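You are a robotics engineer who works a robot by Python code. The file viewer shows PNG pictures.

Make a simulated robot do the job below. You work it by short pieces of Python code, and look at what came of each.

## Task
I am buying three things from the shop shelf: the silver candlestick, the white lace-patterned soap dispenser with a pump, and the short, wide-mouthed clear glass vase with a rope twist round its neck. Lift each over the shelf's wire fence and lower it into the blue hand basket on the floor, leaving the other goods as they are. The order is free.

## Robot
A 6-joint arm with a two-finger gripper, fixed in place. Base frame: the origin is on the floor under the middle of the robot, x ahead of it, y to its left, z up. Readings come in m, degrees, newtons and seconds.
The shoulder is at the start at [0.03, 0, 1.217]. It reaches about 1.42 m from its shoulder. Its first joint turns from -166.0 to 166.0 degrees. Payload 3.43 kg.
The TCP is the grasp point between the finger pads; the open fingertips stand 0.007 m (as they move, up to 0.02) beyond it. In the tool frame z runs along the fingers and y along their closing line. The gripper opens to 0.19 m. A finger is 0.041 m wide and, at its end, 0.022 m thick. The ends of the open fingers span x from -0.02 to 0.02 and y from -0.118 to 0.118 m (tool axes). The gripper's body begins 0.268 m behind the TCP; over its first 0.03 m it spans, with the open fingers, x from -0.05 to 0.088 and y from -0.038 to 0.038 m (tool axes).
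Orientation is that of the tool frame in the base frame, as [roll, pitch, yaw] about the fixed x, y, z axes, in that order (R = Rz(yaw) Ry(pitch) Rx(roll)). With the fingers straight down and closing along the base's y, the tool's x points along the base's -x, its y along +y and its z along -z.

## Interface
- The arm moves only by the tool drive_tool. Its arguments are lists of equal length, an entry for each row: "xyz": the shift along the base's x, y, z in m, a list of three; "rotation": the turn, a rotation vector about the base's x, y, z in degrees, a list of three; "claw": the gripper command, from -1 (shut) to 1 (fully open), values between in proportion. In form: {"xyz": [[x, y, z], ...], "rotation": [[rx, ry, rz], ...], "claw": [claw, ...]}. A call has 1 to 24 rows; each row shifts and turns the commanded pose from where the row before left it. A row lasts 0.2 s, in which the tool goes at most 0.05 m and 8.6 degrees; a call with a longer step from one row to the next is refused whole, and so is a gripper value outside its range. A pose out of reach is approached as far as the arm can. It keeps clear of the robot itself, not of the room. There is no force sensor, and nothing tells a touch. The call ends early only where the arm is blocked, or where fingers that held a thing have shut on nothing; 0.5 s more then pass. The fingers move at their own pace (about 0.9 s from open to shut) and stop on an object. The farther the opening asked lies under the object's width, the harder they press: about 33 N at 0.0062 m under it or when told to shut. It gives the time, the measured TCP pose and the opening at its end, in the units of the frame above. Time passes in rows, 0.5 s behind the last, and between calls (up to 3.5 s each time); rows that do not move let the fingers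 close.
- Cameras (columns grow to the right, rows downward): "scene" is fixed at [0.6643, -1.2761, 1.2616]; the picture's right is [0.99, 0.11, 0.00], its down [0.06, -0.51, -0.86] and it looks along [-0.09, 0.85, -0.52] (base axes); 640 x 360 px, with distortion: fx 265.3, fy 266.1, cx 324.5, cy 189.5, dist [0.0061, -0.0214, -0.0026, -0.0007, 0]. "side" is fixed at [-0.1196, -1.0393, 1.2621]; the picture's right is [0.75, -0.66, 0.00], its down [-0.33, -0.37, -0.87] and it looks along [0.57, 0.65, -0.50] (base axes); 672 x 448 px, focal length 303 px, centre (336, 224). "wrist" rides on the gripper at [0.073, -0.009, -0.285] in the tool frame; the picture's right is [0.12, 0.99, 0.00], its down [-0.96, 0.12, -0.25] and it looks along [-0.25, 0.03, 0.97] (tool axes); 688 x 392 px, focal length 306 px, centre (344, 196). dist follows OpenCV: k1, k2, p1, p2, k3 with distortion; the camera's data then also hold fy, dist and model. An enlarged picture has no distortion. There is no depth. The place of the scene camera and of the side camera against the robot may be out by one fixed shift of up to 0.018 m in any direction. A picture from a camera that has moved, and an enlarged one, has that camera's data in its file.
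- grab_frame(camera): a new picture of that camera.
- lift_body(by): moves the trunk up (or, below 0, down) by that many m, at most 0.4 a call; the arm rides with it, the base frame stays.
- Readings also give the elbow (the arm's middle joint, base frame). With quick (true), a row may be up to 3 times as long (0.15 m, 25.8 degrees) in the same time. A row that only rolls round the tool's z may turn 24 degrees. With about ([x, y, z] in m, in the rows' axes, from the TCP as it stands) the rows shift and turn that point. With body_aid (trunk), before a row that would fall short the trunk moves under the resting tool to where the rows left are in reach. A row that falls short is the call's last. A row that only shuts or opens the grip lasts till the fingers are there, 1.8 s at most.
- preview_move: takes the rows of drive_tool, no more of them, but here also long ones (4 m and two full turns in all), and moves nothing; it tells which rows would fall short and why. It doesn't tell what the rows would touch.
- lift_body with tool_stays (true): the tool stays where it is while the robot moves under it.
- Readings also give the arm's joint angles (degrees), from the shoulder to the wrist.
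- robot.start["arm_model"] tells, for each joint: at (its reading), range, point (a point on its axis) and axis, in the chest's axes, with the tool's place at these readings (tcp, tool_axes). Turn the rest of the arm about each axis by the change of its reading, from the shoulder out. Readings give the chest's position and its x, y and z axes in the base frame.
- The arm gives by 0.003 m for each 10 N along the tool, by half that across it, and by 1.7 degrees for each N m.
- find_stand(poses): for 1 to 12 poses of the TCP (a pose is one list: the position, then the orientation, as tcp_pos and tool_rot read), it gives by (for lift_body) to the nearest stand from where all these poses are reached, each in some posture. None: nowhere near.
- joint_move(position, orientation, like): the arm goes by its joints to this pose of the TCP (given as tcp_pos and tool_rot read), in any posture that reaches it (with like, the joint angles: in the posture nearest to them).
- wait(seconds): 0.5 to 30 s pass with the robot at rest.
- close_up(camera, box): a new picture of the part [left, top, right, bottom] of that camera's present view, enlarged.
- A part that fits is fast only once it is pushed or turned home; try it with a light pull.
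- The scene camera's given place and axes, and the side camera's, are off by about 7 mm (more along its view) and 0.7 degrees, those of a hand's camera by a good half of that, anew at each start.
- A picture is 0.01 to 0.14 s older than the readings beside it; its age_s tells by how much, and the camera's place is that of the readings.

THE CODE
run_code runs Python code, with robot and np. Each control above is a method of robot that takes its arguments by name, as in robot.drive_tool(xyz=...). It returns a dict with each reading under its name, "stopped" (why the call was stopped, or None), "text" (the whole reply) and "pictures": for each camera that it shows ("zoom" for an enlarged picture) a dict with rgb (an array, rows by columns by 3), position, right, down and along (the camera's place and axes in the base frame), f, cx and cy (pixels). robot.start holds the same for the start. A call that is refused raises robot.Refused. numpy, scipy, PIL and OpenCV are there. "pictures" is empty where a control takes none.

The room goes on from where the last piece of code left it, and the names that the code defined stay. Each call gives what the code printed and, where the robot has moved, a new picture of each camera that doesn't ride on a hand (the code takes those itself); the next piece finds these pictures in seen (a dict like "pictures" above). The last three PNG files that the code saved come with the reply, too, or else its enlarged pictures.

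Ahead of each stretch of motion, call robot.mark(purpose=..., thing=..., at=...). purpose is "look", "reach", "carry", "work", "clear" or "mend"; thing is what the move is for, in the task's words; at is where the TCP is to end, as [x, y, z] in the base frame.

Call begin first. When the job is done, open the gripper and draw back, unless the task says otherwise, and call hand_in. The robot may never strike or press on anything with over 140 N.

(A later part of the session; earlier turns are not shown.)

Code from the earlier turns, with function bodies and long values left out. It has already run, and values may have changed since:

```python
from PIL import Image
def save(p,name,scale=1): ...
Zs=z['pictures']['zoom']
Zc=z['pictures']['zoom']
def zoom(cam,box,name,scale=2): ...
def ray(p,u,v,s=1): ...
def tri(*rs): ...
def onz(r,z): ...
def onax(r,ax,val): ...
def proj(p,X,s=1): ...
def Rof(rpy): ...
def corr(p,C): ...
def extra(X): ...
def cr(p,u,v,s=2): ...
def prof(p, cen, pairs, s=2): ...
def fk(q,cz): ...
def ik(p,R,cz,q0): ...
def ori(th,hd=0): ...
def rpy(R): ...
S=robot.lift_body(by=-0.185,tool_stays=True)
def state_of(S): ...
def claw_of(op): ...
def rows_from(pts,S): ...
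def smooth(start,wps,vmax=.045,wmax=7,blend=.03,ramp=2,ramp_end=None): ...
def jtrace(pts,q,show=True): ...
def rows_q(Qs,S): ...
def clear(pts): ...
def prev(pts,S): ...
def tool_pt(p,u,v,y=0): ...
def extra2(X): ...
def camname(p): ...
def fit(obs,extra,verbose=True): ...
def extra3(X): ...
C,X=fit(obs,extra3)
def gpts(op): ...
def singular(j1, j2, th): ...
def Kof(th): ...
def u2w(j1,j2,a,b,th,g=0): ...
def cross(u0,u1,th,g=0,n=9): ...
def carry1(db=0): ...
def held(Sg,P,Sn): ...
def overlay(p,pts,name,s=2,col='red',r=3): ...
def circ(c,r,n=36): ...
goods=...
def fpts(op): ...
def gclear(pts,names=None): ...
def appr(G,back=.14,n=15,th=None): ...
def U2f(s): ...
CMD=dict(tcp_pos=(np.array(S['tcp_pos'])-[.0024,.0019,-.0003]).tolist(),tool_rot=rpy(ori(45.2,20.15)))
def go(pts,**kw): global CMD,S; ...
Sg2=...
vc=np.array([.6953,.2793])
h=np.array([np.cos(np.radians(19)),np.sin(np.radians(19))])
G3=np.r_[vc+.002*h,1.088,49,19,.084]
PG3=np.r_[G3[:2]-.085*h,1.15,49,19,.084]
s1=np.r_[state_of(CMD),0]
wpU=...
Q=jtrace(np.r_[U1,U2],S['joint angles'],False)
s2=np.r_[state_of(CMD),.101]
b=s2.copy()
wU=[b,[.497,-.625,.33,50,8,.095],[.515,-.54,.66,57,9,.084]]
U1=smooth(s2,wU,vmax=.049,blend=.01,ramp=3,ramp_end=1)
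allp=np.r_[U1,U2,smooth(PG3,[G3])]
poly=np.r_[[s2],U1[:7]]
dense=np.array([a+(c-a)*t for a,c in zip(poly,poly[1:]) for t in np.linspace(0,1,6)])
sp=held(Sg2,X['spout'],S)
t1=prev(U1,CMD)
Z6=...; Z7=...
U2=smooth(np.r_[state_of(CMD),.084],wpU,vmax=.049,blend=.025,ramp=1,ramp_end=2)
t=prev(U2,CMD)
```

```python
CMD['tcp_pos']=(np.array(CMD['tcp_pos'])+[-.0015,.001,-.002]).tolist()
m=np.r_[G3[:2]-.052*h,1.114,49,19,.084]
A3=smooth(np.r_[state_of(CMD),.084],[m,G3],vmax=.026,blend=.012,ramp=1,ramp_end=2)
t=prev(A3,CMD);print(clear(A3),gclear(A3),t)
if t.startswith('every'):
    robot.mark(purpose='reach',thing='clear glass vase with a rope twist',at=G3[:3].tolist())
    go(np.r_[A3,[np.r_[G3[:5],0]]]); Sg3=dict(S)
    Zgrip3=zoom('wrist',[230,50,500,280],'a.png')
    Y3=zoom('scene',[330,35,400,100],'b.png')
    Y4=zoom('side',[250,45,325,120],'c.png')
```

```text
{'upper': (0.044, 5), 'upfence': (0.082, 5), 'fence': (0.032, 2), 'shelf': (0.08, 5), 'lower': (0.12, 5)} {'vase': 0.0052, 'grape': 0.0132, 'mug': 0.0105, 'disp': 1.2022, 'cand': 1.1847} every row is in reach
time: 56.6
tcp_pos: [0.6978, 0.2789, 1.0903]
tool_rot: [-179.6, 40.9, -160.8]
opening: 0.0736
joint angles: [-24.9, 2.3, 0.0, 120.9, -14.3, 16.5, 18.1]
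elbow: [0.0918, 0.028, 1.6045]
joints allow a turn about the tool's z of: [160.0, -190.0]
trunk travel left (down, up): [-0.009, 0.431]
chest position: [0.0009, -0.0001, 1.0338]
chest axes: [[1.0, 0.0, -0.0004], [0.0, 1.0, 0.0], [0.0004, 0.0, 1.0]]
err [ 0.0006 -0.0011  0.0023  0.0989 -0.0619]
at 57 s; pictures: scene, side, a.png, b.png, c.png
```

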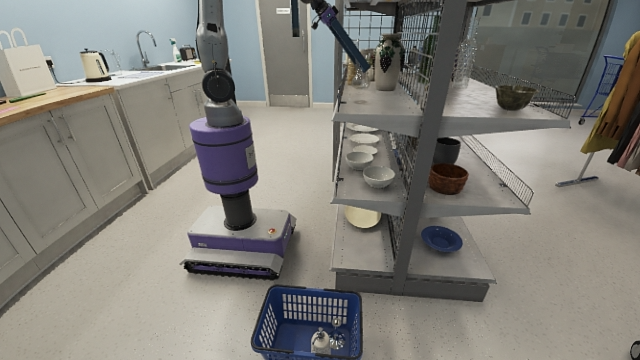

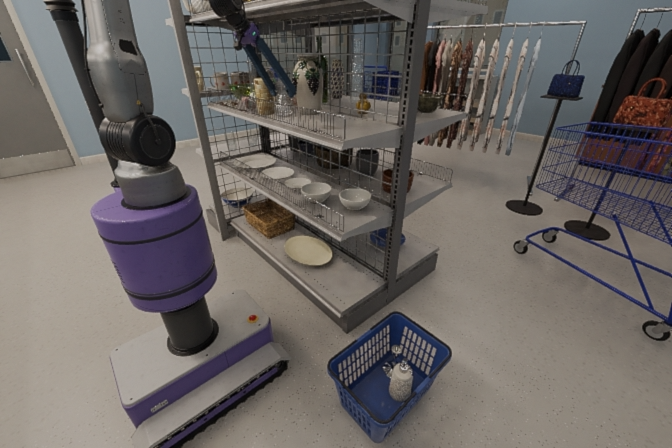

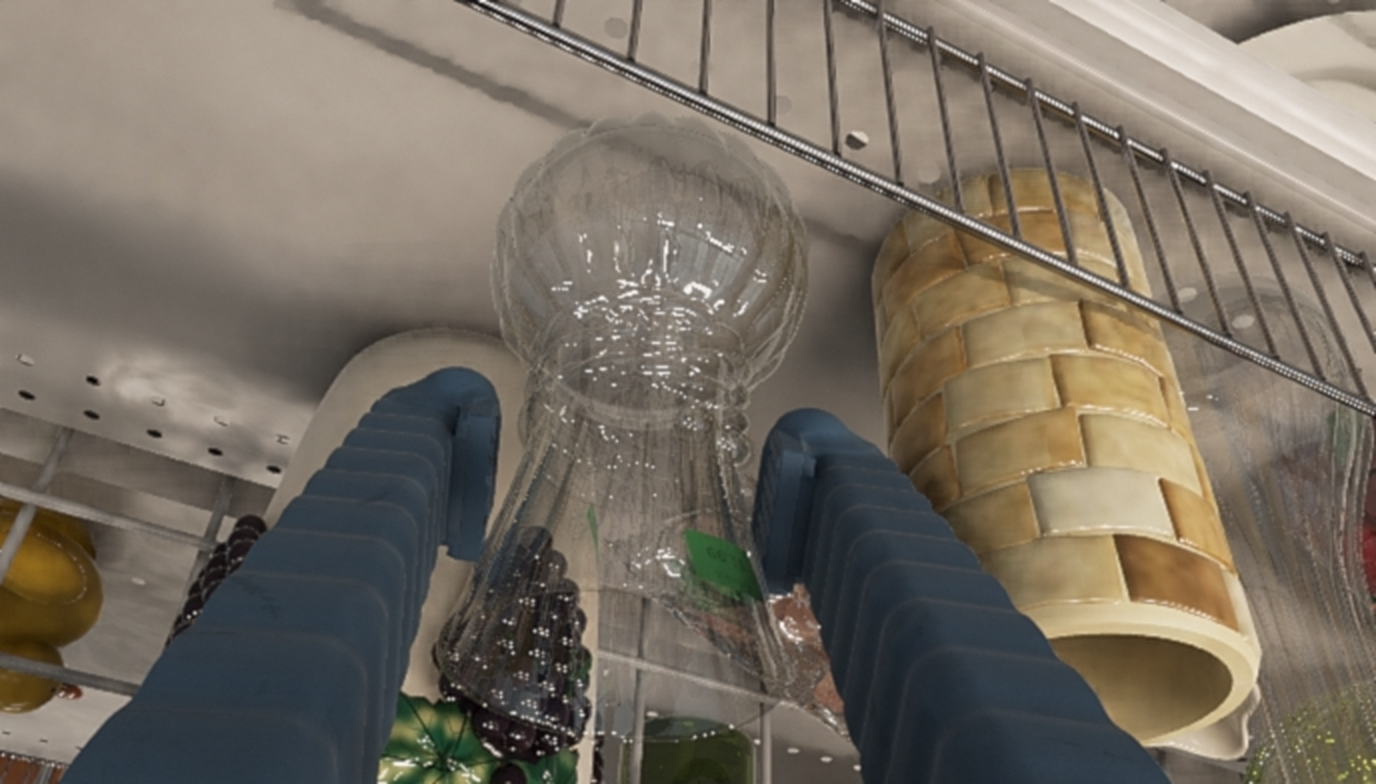

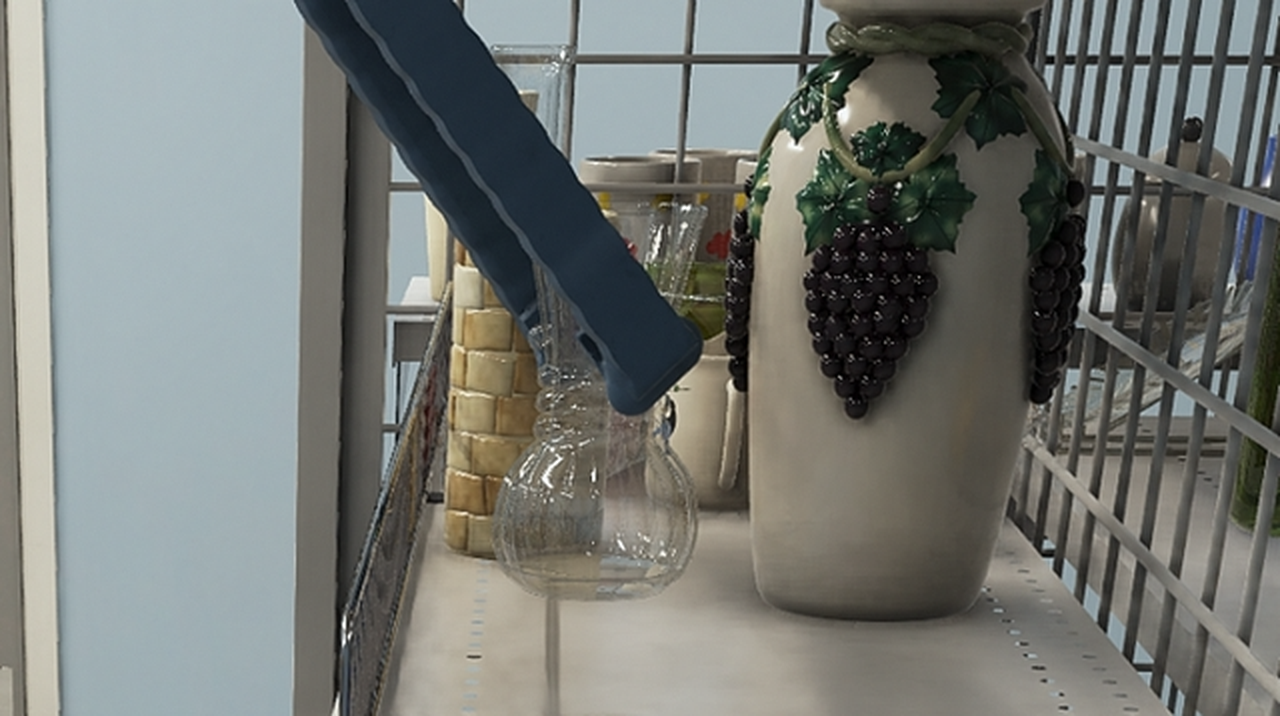

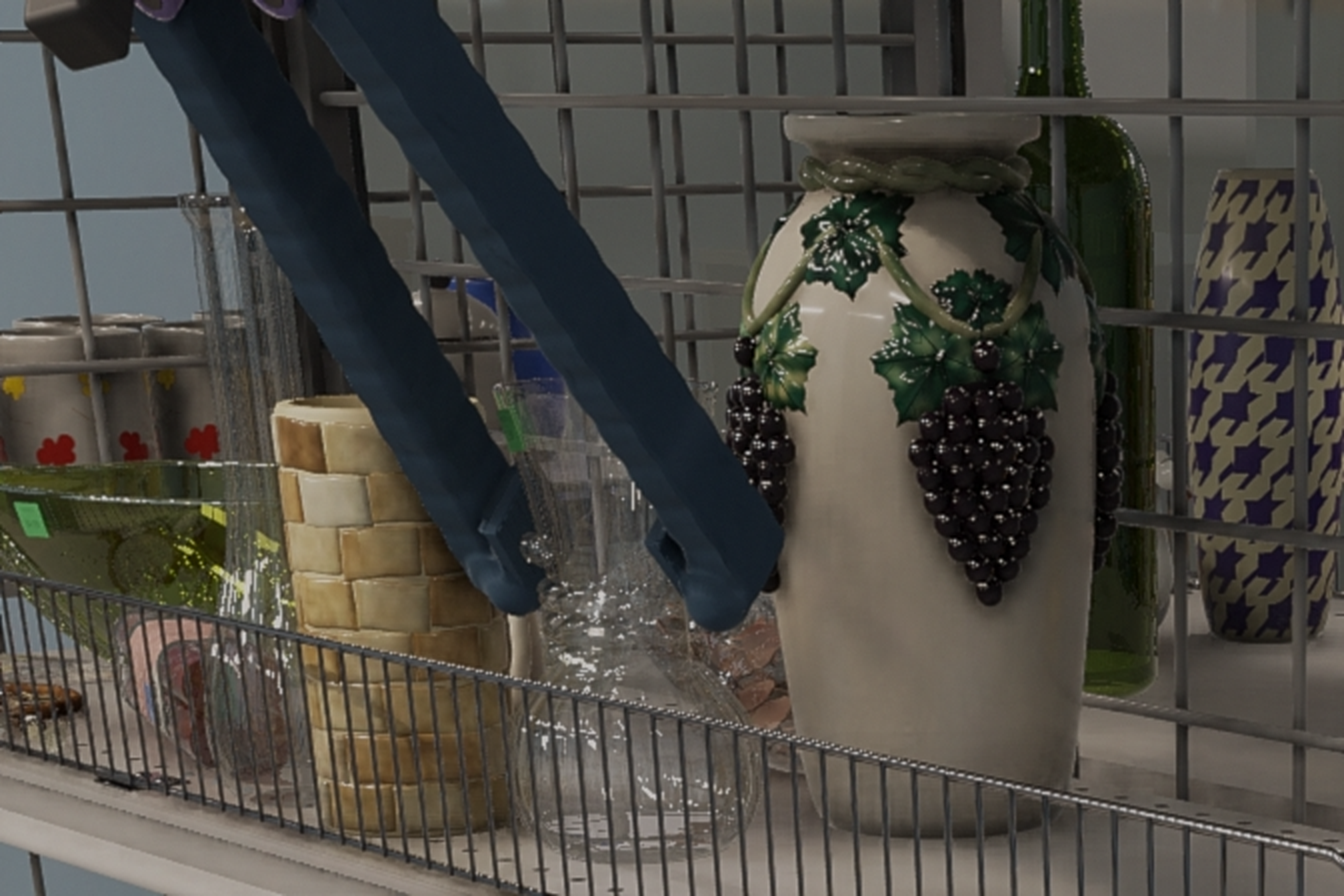

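```python
L3=smooth(np.r_[state_of(CMD),0],[[.692,.276,1.103,49,18,0],[.677,.258,1.145,49,15,0],[.662,.23,1.20,49,12,0]],blend=.008,vmax=.03,ramp_end=2)
t=prev(L3,CMD);print(L3.round(3),clear(L3),t,jtrace(L3,S['joint angles'],False)[:,:2].round(1))
if t.startswith('every') and clear(L3)['upper'][0]>.022:
    robot.mark(purpose='carry',thing='clear glass vase with a rope twist',at=[.495,-.56,.114])
    go(L3)
    Z3=zoom('wrist',[230,50,500,280],'a.png')
    Y3=zoom('scene',[310,10,420,100],'b.png')
```

```text
[[ 0.694  0.278  1.096 49.    18.477  0.   ]
 [ 0.689  0.272  1.111 49.    17.422  0.   ]
 [ 0.681  0.263  1.133 49.    15.829  0.   ]
 [ 0.674  0.253  1.156 49.    14.42   0.   ]
 [ 0.668  0.241  1.178 49.    13.208  0.   ]
 [ 0.664  0.234  1.193 49.    12.403  0.   ]
 [ 0.662  0.23   1.2   49.    12.     0.   ]] {'upper': (0.027, 2), 'upfence': (0.06, 4), 'shelf': (0.088, 0), 'fence': (0.063, 0)} every row is in reach [[-25.2   1.9]
 [-25.5   0.6]
 [-25.8  -1.4]
 [-25.9  -3.1]
 [-25.6  -4.7]
 [-25.4  -5.7]
 [-25.3  -6.2]]
time: 58.7
tcp_pos: [0.6641, 0.2286, 1.2025]
tool_rot: [179.7, 40.9, -168.0]
opening: 0.0736
joint angles: [-24.8, -6.4, 0.0, 114.1, -14.9, 32.8, 22.3]
elbow: [0.0111, -0.0101, 1.6085]
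joints allow a turn about the tool's z of: [150.0, -190.0]
trunk travel left (down, up): [-0.009, 0.431]
chest position: [0.001, 0.0, 1.0338]
chest axes: [[1.0, 0.0, -0.0005], [0.0, 1.0, -0.0001], [0.0005, 0.0001, 1.0]]
err [ 0.0021 -0.0014  0.0025  0.0994  0.1964]
at 59 s; pictures: scene, side, a.png, b.png
```

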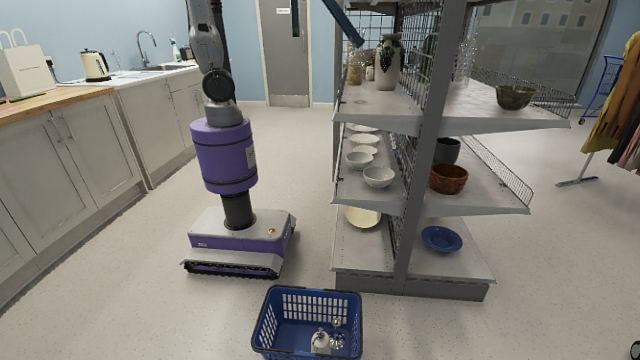

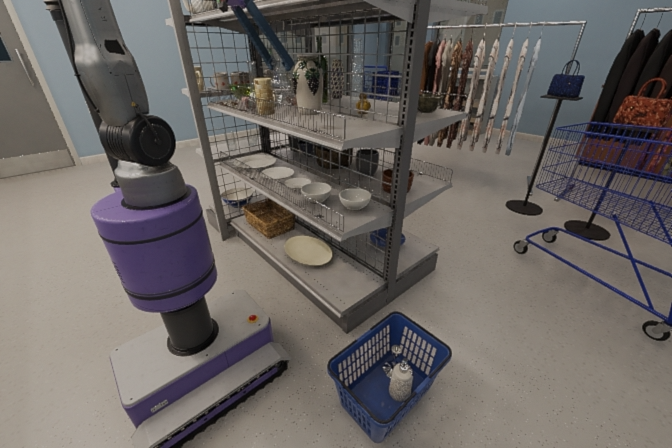

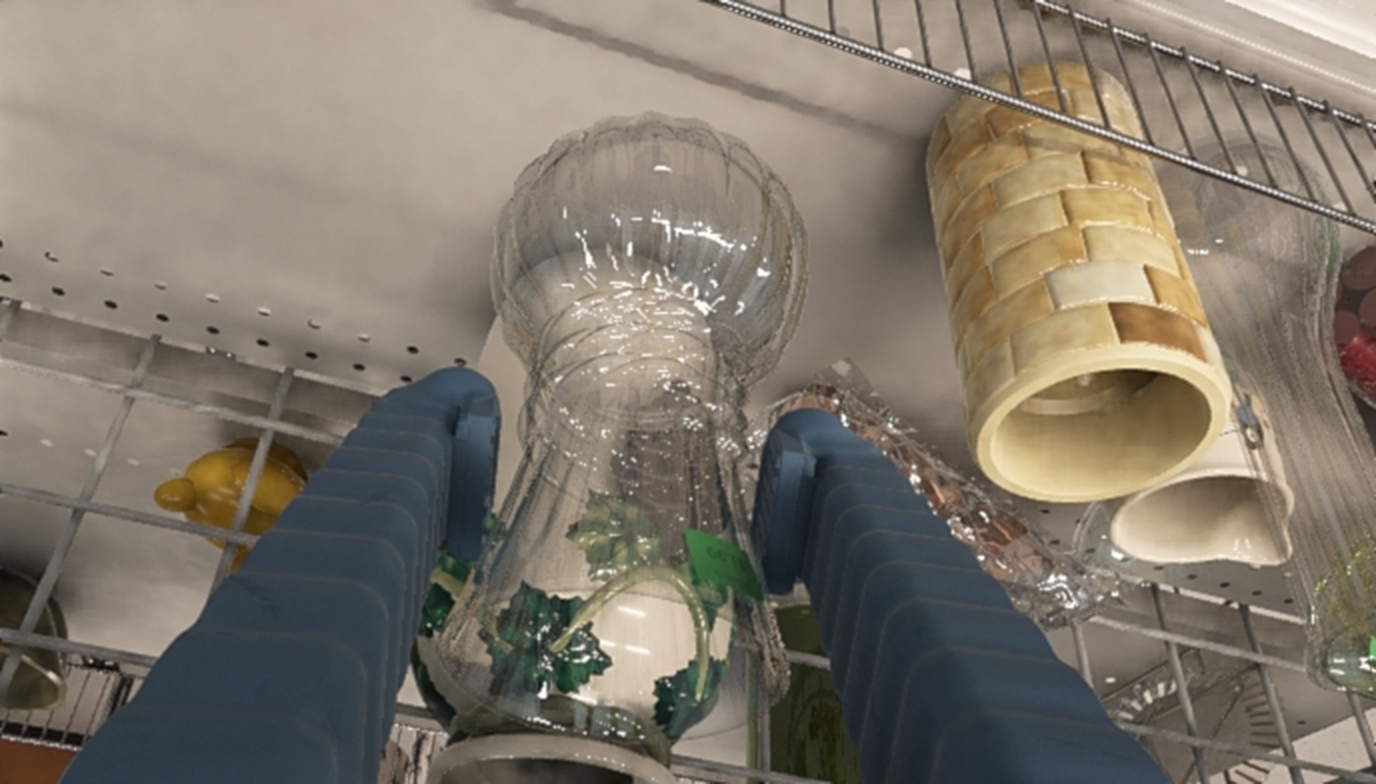

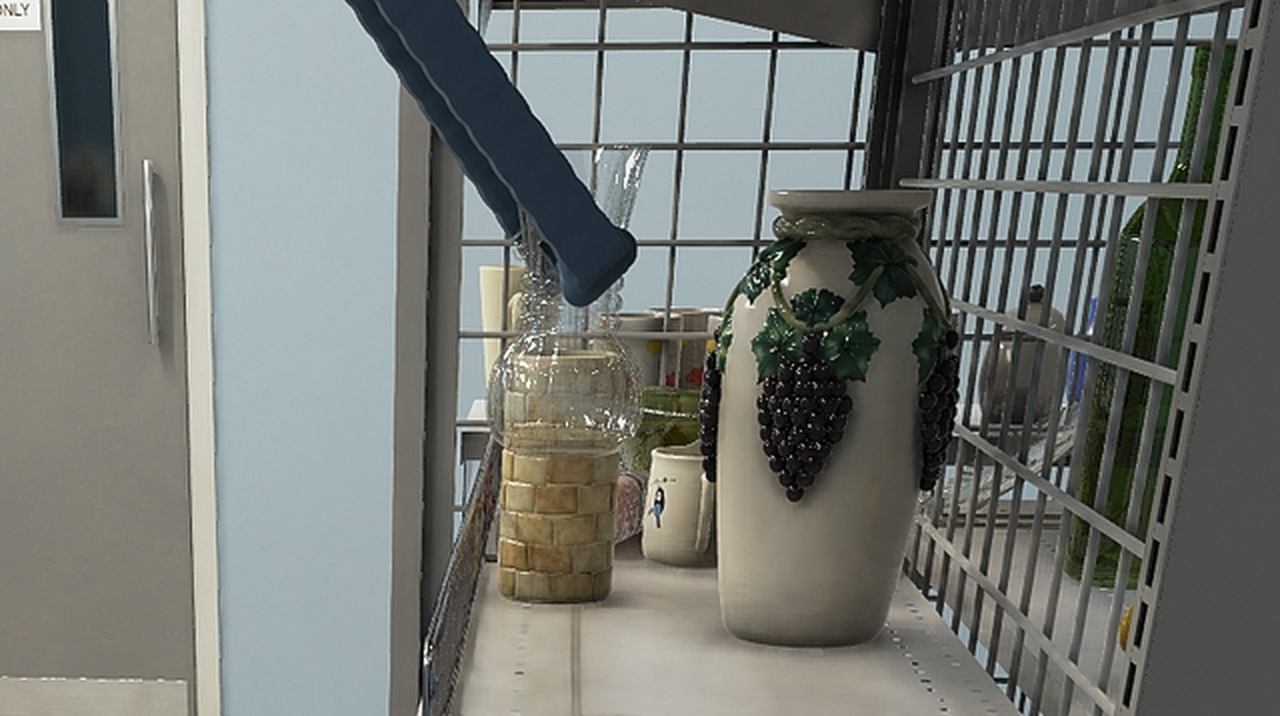

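```python
goods['disp']=(np.array([.577,-.634]),)+goods['disp'][1:]
def wall(w):
    P=fpts(w[5])@ori(w[3],w[4]).T+np.array(w[:3]); P=P[P[:,2]<.237]
    return (-.495+.029*P[:,2]/.225-P[:,1]).min() if len(P) else 1
res=[]
for x in np.arange(.475,.52,.005):
  for y in np.arange(-.575,-.552,.005):
    for hd in (0,4,8,10,12,15):
        w=[x,y,.114,49,hd,.088]
        ax=np.array([x,y])-.002*np.array([1,0])
        c=[gclear([w],['disp'])['disp'],clear([w])['rimN'][0],wall(w),np.linalg.norm(ax-goods['disp'][0])-.094,-.491-ax[1]-.05]
        res.append((min(c),x,y,hd,np.round(c,3).tolist()))
res.sort(reverse=True)
for hd in (0,4,8,10,12,15):
    for r in [r for r in res if r[3]==hd][:2]:
        print(np.round(r[:4],3),r[4],[jtrace([[r[1],r[2],z,49,hd]],[72,104,0,74,100,40,-170],False)[0][6].round(1) for z in (.114,.16,.2,.25,.3)])
```

```text
[ 0.019  0.485 -0.57   0.   ] [0.024, 0.019, 0.019, 0.02, 0.029] [np.float64(-177.9), np.float64(-180.5), np.float64(-182.1), np.float64(-183.2), np.float64(-183.4)]
[ 0.017  0.485 -0.575  0.   ] [0.025, 0.019, 0.024, 0.017, 0.034] [np.float64(-176.9), np.float64(-179.6), np.float64(-181.1), np.float64(-182.3), np.float64(-182.5)]
[ 0.017  0.485 -0.57   4.   ] [0.02, 0.017, 0.02, 0.02, 0.029] [np.float64(-173.9), np.float64(-176.8), np.float64(-178.4), np.float64(-179.6), np.float64(-179.9)]
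[ 0.017  0.485 -0.575  4.   ] [0.02, 0.017, 0.025, 0.017, 0.034] [np.float64(-172.9), np.float64(-175.8), np.float64(-177.5), np.float64(-178.7), np.float64(-179.0)]
[ 0.015  0.485 -0.57   8.   ] [0.015, 0.015, 0.02, 0.02, 0.029] [np.float64(-169.7), np.float64(-172.7), np.float64(-174.5), np.float64(-175.8), np.float64(-176.2)]
[ 0.015  0.485 -0.575  8.   ] [0.016, 0.015, 0.025, 0.017, 0.034] [np.float64(-168.6), np.float64(-171.7), np.float64(-173.5), np.float64(-174.8), np.float64(-175.2)]
[ 0.014  0.485 -0.565 10.   ] [0.014, 0.014, 0.014, 0.023, 0.024] [np.float64(-168.7), np.float64(-171.7), np.float64(-173.5), np.float64(-174.8), np.float64(-175.2)]
[ 0.013  0.485 -0.57  10.   ] [0.013, 0.014, 0.019, 0.02, 0.029] [np.float64(-167.6), np.float64(-170.7), np.float64(-172.5), np.float64(-173.8), np.float64(-174.2)]
[ 0.012  0.485 -0.565 12.   ] [0.012, 0.014, 0.014, 0.023, 0.024] [np.float64(-166.5), np.float64(-169.6), np.float64(-171.5), np.float64(-172.9), np.float64(-173.3)]
[ 0.011  0.485 -0.57  12.   ] [0.011, 0.014, 0.019, 0.02, 0.029] [np.float64(-165.4), np.float64(-168.6), np.float64(-170.5), np.float64(-171.9), np.float64(-172.3)]
[ 0.009  0.485 -0.565 15.   ] [0.009, 0.013, 0.013, 0.023, 0.024] [np.float64(-163.4), np.float64(-166.6), np.float64(-168.5), np.float64(-169.9), np.float64(-170.4)]
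[ 0.009  0.48  -0.565 15.   ] [0.014, 0.009, 0.013, 0.027, 0.024] [np.float64(-163.7), np.float64(-166.9), np.float64(-168.8), np.float64(-170.2), np.float64(-170.7)]
at 59 s; pictures: none, as the robot has not moved
```

```python
CMD['tcp_pos']=(np.array(CMD['tcp_pos'])+[.001,-.001,.0015]).tolist()
P3=[.485,-.569,.115,49,11,0]
wp3=[[.60,.08,1.205,49,-1,0],[.555,-.09,1.205,49,-15,0],[.54,-.23,1.205,49,-32,0],[.578,-.35,1.19,49,-43,0],[.615,-.44,1.14,49,-32,0],[.60,-.51,1.05,49,-14,0],[.575,-.555,.93,49,-2,0]]
C3=smooth(np.r_[state_of(CMD),0],wp3,blend=.02,vmax=.049)
wD3=[[.525,-.585,.62,49,14,0],[.49,-.574,.34,49,19,0],[.486,-.57,.23,49,17,0],P3]
D3=smooth(C3[-1],wD3,vmax=.048,ramp_end=4,blend=.02)
Q=jtrace(np.r_[C3,D3],S['joint angles'],False); print(Q[:,[0,1,4,5,6]].round(0).astype(int).tolist())
D3c=D3.copy();D3c[:,5]=.074
def vpose(al,z,th,hd,op,c):
    return np.r_[c+al*np.array([np.cos(np.radians(hd)),np.sin(np.radians(hd))]),z,th,hd,op]
vb=np.array(P3[:2])-.002*np.array([.98,.19])
goods['vase']=(vb,np.array([.98,1.01,1.035,1.052,1.076,1.089,1.118,1.149])-.9755,[.035,.05,.044,.033,.033,.033,.037,.0435])
s2=np.r_[P3[:5],.092]
wU3=[vpose(-.045,.168,52,15,.092,vb),vpose(-.06,.26,57,15,.10,vb),vpose(-.06,.40,60,15,.19,vb)]
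U3=smooth(s2,wU3,blend=.012,ramp=3)
dense=smooth(s2,wU3,blend=.012,vmax=.005,wmax=.78)
print(jtrace(U3,Q[-1],False)[:,6].round(1),clear(dense),gclear(dense,['vase','disp']),min(wall(w) for w in dense))
t=prev(C3,CMD);t2=prev(np.r_[C3[1::3],C3[-1:],D3[5::3],D3[-1:],U3[1::2]],CMD);print(len(C3),len(D3),t,t2,clear(np.r_[C3,D3c]),gclear(D3c,['disp','cand']))
```

```text
[[-24, -7, -17, 33, 25], [-23, -9, -18, 33, 26], [-20, -12, -19, 34, 28], [-17, -15, -19, 35, 29], [-13, -17, -18, 36, 28], [-8, -19, -17, 36, 25], [-2, -20, -15, 36, 22], [4, -21, -13, 36, 19], [9, -21, -14, 36, 20], [13, -19, -15, 36, 23], [17, -17, -17, 35, 25], [21, -14, -19, 34, 28], [24, -10, -20, 33, 30], [29, -6, -16, 29, 23], [35, -2, -1, 25, 2], [42, 2, 20, 23, -27], [48, 6, 40, 25, -57], [54, 11, 52, 30, -78], [58, 16, 59, 34, -92], [61, 20, 62, 37, -103], [63, 24, 64, 39, -109], [63, 26, 64, 40, -112], [64, 27, 65, 40, -115], [65, 30, 67, 40, -120], [66, 34, 70, 40, -127], [67, 38, 72, 41, -133], [68, 43, 73, 42, -138], [69, 47, 73, 42, -143], [70, 52, 73, 43, -146], [70, 56, 73, 43, -150], [71, 60, 74, 43, -153], [71, 64, 76, 43, -157], [72, 69, 77, 42, -160], [72, 73, 77, 42, -162], [73, 77, 77, 42, -163], [73, 82, 77, 42, -165], [73, 86, 78, 42, -166], [73, 91, 79, 42, -166], [73, 95, 81, 42, -167], [73, 99, 83, 41, -167], [73, 102, 85, 41, -167], [73, 104, 85, 41, -167], [73, 105, 86, 41, -167]]
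[-166.8 -166.8 -166.5 -167.5 -167.8 -167.2 -165.8 -164.1 -162.6 -161.8] {'rimN': (0.015, 0), 'rimL': (0.034, 4), 'rimR': (0.077, 38)} {'vase': 0.0058, 'disp': 0.0129} 0.016311831687944922
22 21 every row is in reach every row is in reach {'upper': (0.034, 0), 'upfence': (0.071, 0), 'fence': (0.116, 2), 'rimL': (0.036, 38), 'rimR': (0.099, 40), 'rimN': (0.015, 42)} {'disp': 0.0146, 'cand': 0.1091}
at 59 s; pictures: scene, side
```

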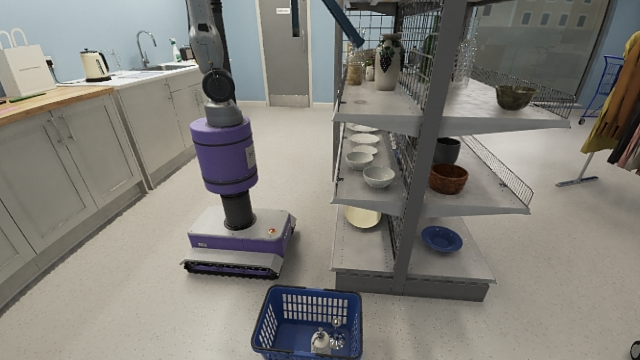

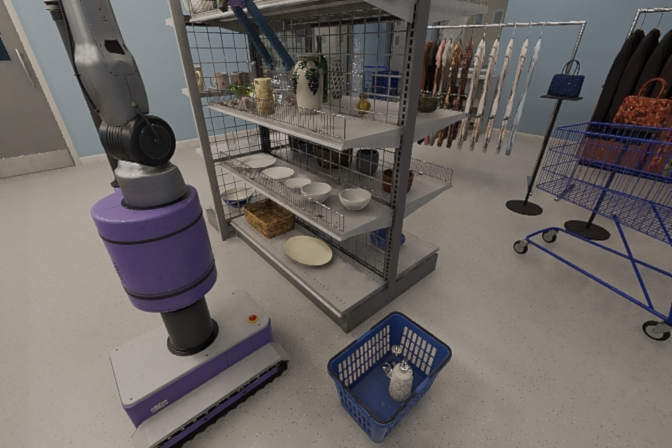

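```python
robot.mark(purpose='carry',thing='clear glass vase with a rope twist',at=P3[:3])
go(C3)
Z3=zoom('wrist',[230,50,500,280],'a.png')
```

```text
time: 64.3
tcp_pos: [0.5768, -0.5567, 0.9297]
tool_rot: [-179.9, 40.9, 178.1]
opening: 0.0736
joint angles: [63.3, 25.5, 0.0, 111.7, 63.9, 39.6, -111.5]
elbow: [0.1613, -0.2541, 1.5288]
joints allow a turn about the tool's z of: [280.0, -60.0]
trunk travel left (down, up): [-0.009, 0.431]
chest position: [0.0011, -0.0003, 1.0338]
chest axes: [[1.0, 0.0, -0.0006], [0.0, 1.0, 0.0002], [0.0006, -0.0002, 1.0]]
err [ 0.0018 -0.0017 -0.0003  0.0999  0.0345]
at 64 s; pictures: scene, side, a.png
```

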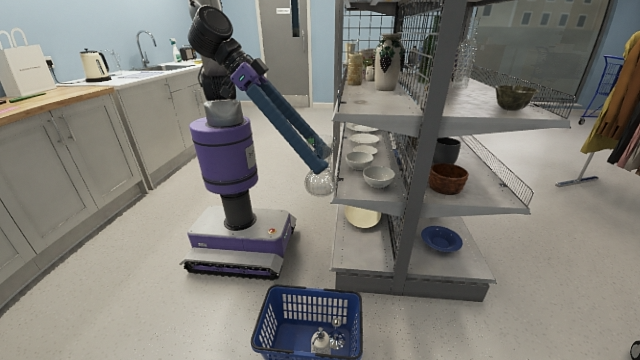

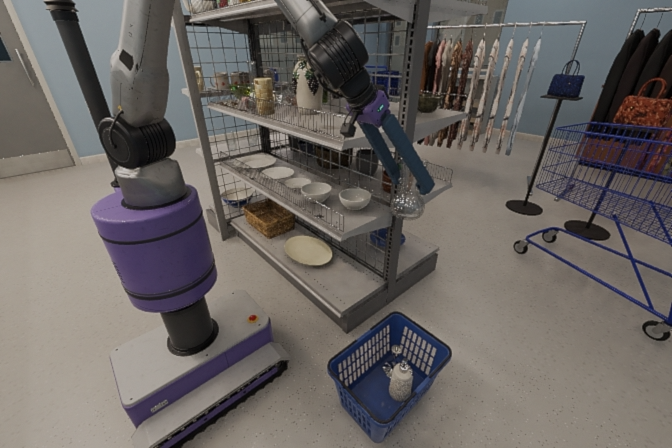

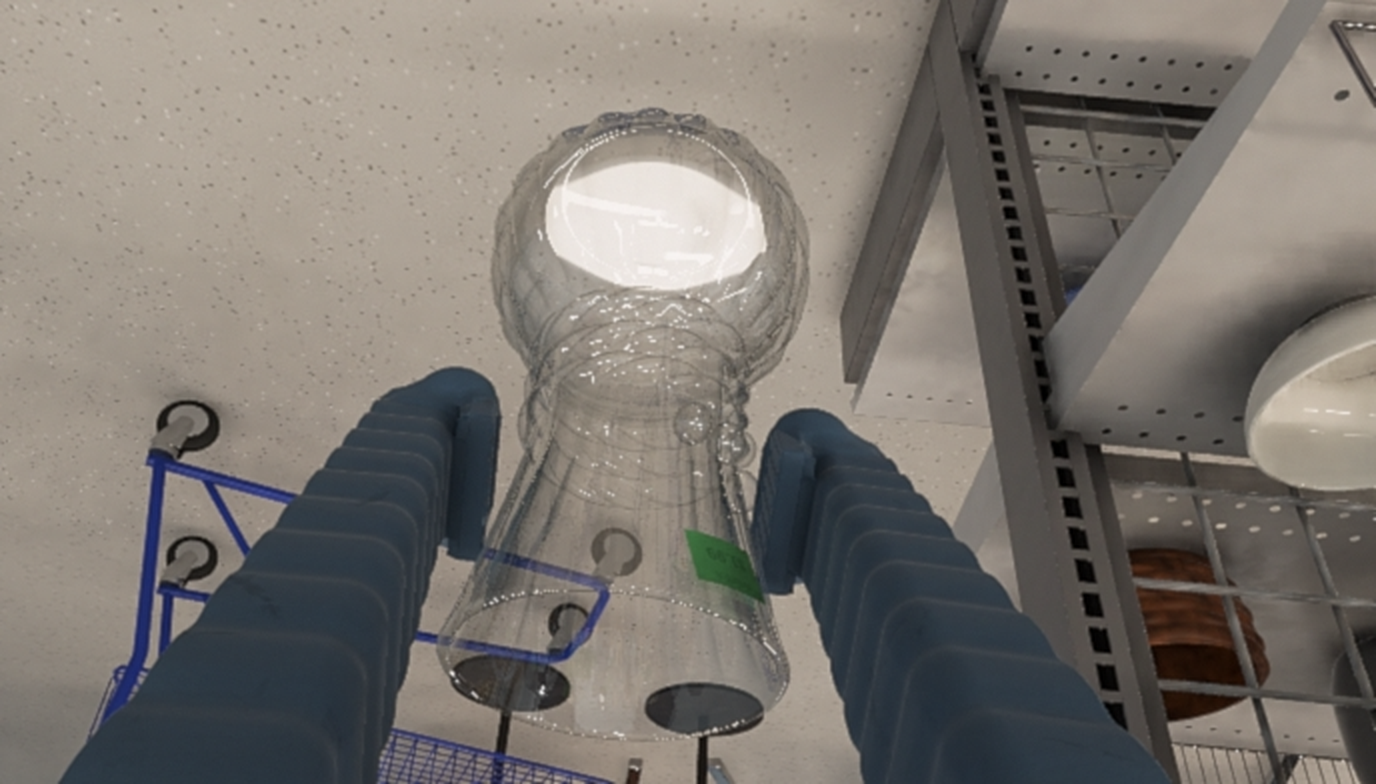

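```python
D3=smooth(np.r_[state_of(CMD),0],wD3,vmax=.048,ramp_end=6,blend=.02)
t=prev(D3,CMD);print(len(D3),t)
if t.startswith('every'):
    robot.mark(purpose='carry',thing='clear glass vase with a rope twist',at=P3[:3])
    go(D3)
    Z3=zoom('wrist',[230,50,500,280],'a.png')
    pts=np.array([held(Sg3,P,S) for P in np.r_[[X['tag']],circ([*vc,1.1487],.0425)]])
    Z6=zoom('scene',[240,290,365,360],'b.png');overlay(Z6,pts,'b.png',r=1)
    Z7=zoom('side',[325,335,435,410],'c.png');overlay(Z7,pts,'c.png',r=1)
```

```text
22 every row is in reach
time: 69.1
tcp_pos: [0.4827, -0.5709, 0.1155]
tool_rot: [179.6, 41.0, -169.1]
opening: 0.0736
joint angles: [73.4, 104.6, 0.0, 66.4, 84.9, 41.0, -166.1]
elbow: [0.1823, -0.5172, 0.8446]
joints allow a turn about the tool's z of: [340.0, 0.0]
trunk travel left (down, up): [-0.009, 0.431]
chest position: [0.001, -0.0003, 1.0338]
chest axes: [[1.0, 0.0, -0.0005], [0.0, 1.0, 0.0002], [0.0005, -0.0002, 1.0]]
err [-0.0023 -0.0019  0.0005 -0.0011  0.1624]
at 69 s; pictures: scene, side, a.png, b.png, c.png
```

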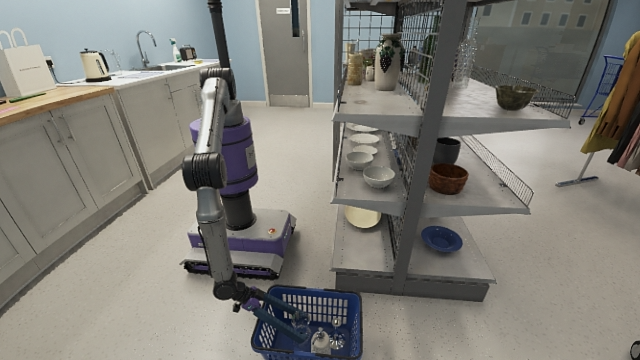

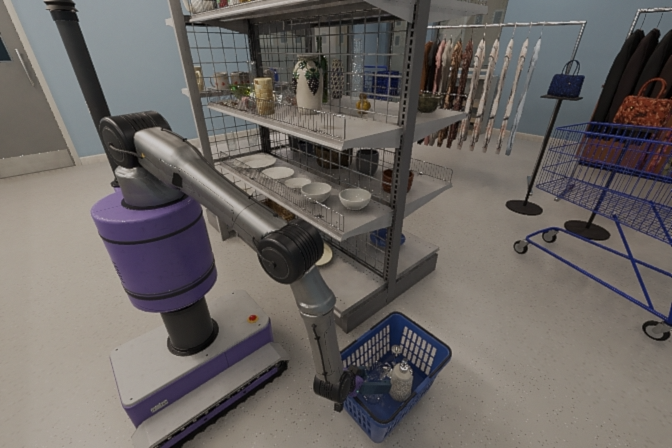

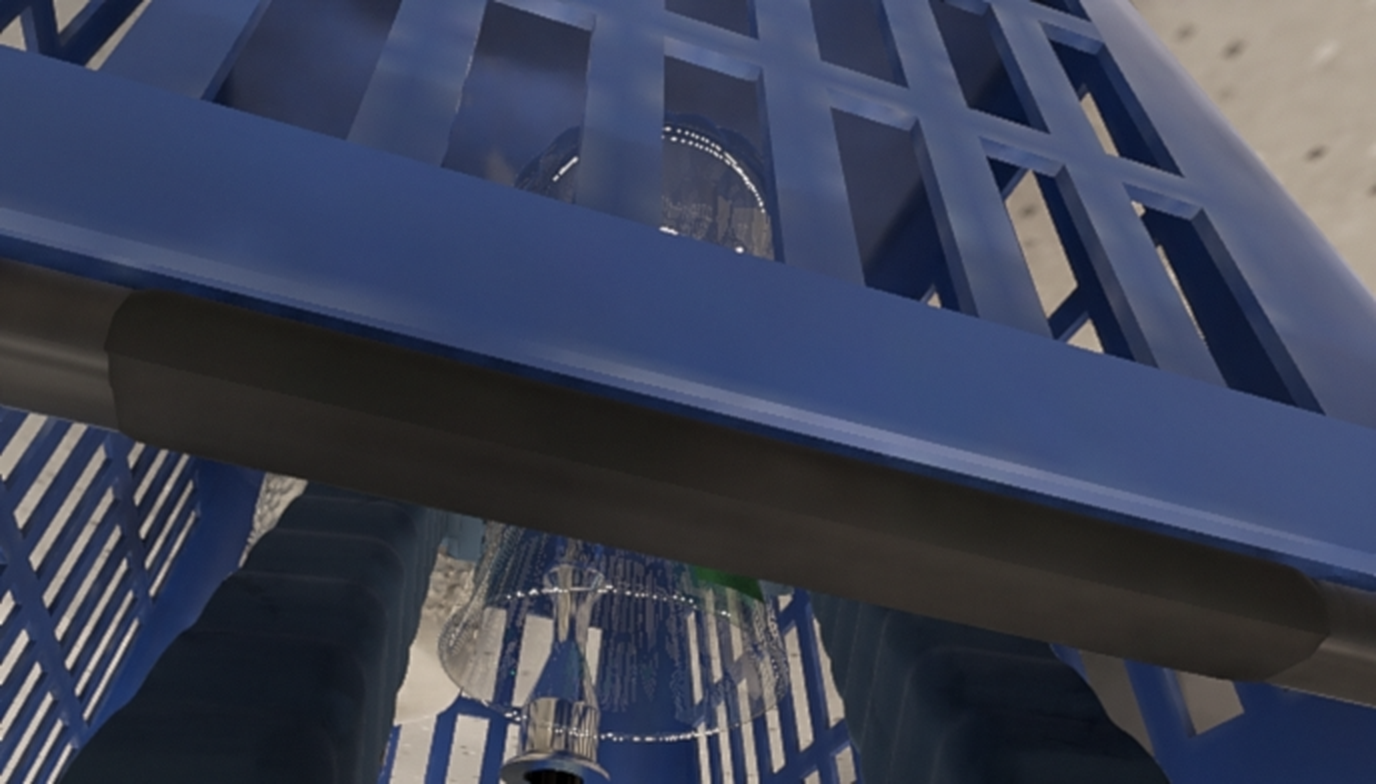

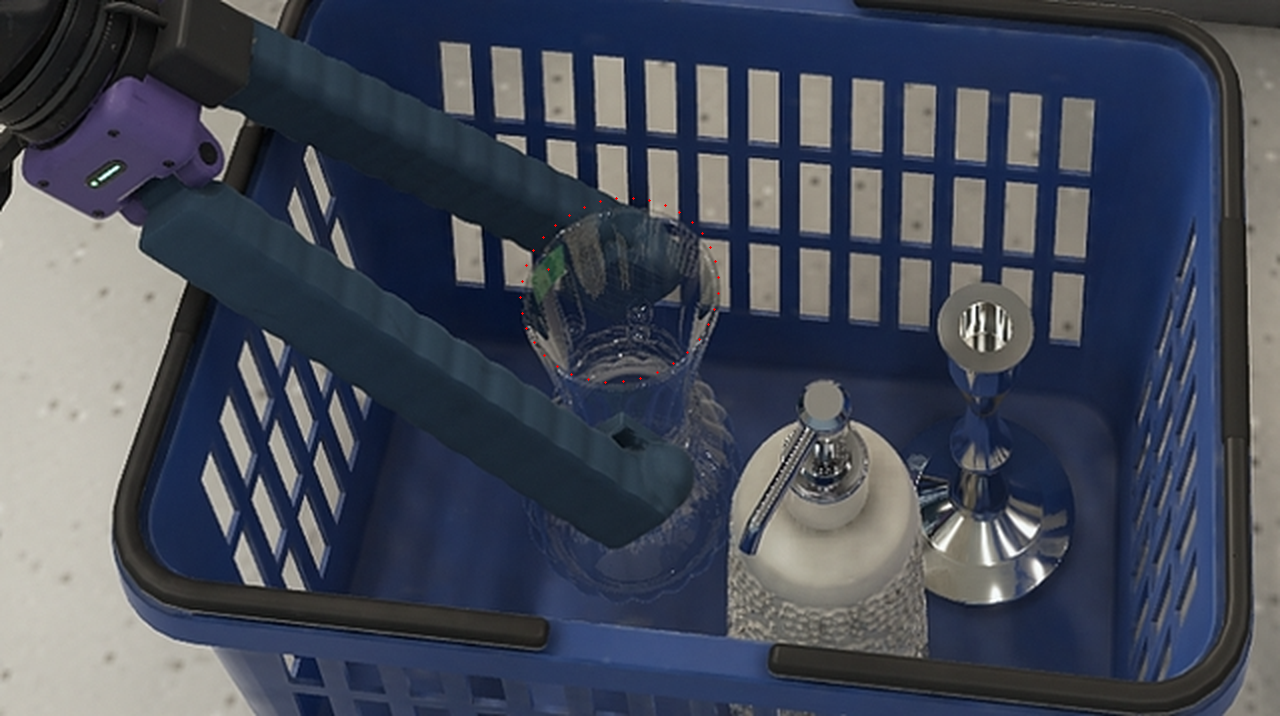

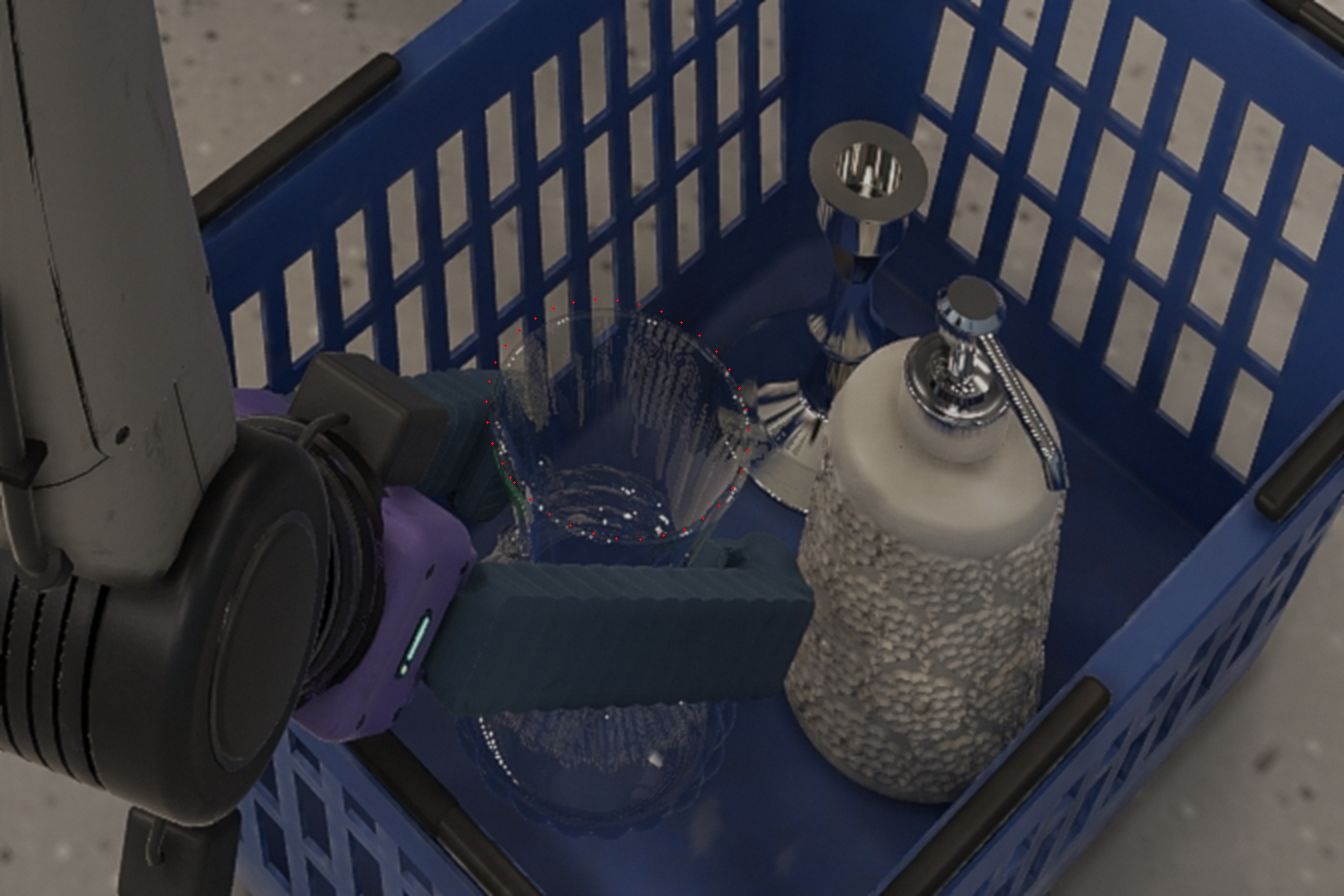

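```python
rt=tri(cr(Z6,621,297),cr(Z7,619,425));print(rt,'foot',rt[0][2]-(1.1487-.98),'floor by dispenser',.2126-.2084,'by candlestick',.1422-.1407)
s2=np.r_[state_of(CMD),.094]
wU3=[vpose(-.045,.168,52,15,.094,vb),vpose(-.057,.27,57,15,.10,vb),vpose(-.057,.42,60,15,.19,vb)]
U3=smooth(s2,wU3,blend=.012,ramp=3)
print(prev(U3,CMD),clear(U3),gclear(U3,['vase','disp']),U3.round(3))
```

```text
(array([ 0.4808, -0.5717,  0.169 ]), [0.0003, 0.0003]) foot 0.0002999999999999392 floor by dispenser 0.004200000000000009 by candlestick 0.0015000000000000013
every row is in reach {'rimN': (0.015, 0), 'rimL': (0.034, 1), 'rimR': (0.081, 5)} {'vase': 0.0067, 'disp': 0.0178} [[ 0.479 -0.571  0.123 49.427 11.569  0.094]
 [ 0.466 -0.574  0.138 50.28  12.706  0.094]
 [ 0.447 -0.579  0.161 51.577 14.349  0.094]
 [ 0.436 -0.582  0.199 53.515 14.999  0.096]
 [ 0.432 -0.583  0.239 55.475 15.     0.098]
 [ 0.428 -0.584  0.279 57.134 15.     0.106]
 [ 0.428 -0.584  0.319 57.986 15.     0.13 ]
 [ 0.428 -0.584  0.36  58.792 15.     0.154]
 [ 0.428 -0.584  0.39  59.396 15.     0.172]
 [ 0.428 -0.584  0.41  59.799 15.     0.184]
 [ 0.428 -0.584  0.42  60.    15.     0.19 ]]
at 69 s; pictures: scene, side
```

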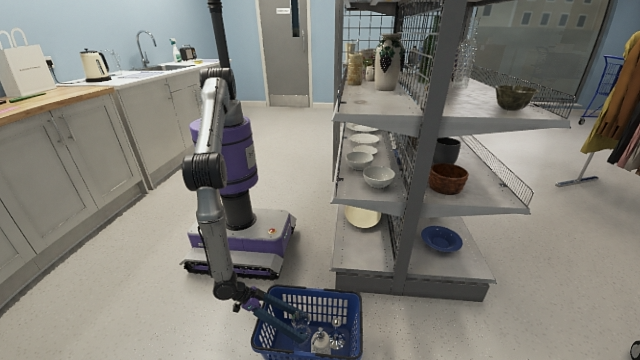

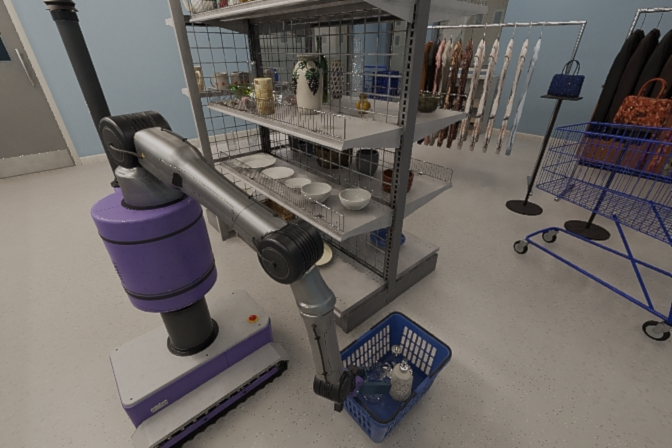

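```python
robot.mark(purpose='clear',thing='clear glass vase with a rope twist',at=U3[-1][:3].tolist())
go(np.r_[[s2],U3])
Z6=zoom('scene',[235,275,385,360],'a.png')
Z7=zoom('side',[325,335,435,410],'b.png')
N1=robot.close_up(camera='side',box=[200,20,420,170])['pictures']['zoom']
N2=robot.close_up(camera='scene',box=[310,10,450,140])['pictures']['zoom']
im=Image.new('RGB',(1344,448+358))
for p,xy in ((Zs,(0,0)),(N1,(672,0)),(Zc,(0,448)),(N2,(672,448))): im.paste(Image.fromarray(np.asarray(p['rgb']).astype(np.uint8)),xy)
im.save('c.png')
```

```text
time: 72.2
tcp_pos: [0.4249, -0.5857, 0.4188]
tool_rot: [-179.7, 29.9, -164.8]
opening: 0.1902
joint angles: [72.9, 69.0, 0.0, 101.1, 75.6, 31.0, -161.0]
elbow: [0.1921, -0.5263, 1.1994]
joints allow a turn about the tool's z of: [330.0, -10.0]
trunk travel left (down, up): [-0.009, 0.431]
chest position: [0.0009, -0.0004, 1.0337]
chest axes: [[1.0, 0.0, -0.0004], [0.0, 1.0, 0.0003], [0.0004, -0.0003, 1.0]]
err [-0.0031 -0.0016 -0.0012  0.0994  0.0505]
at 72 s; pictures: scene, side, a.png, b.png, c.png
```

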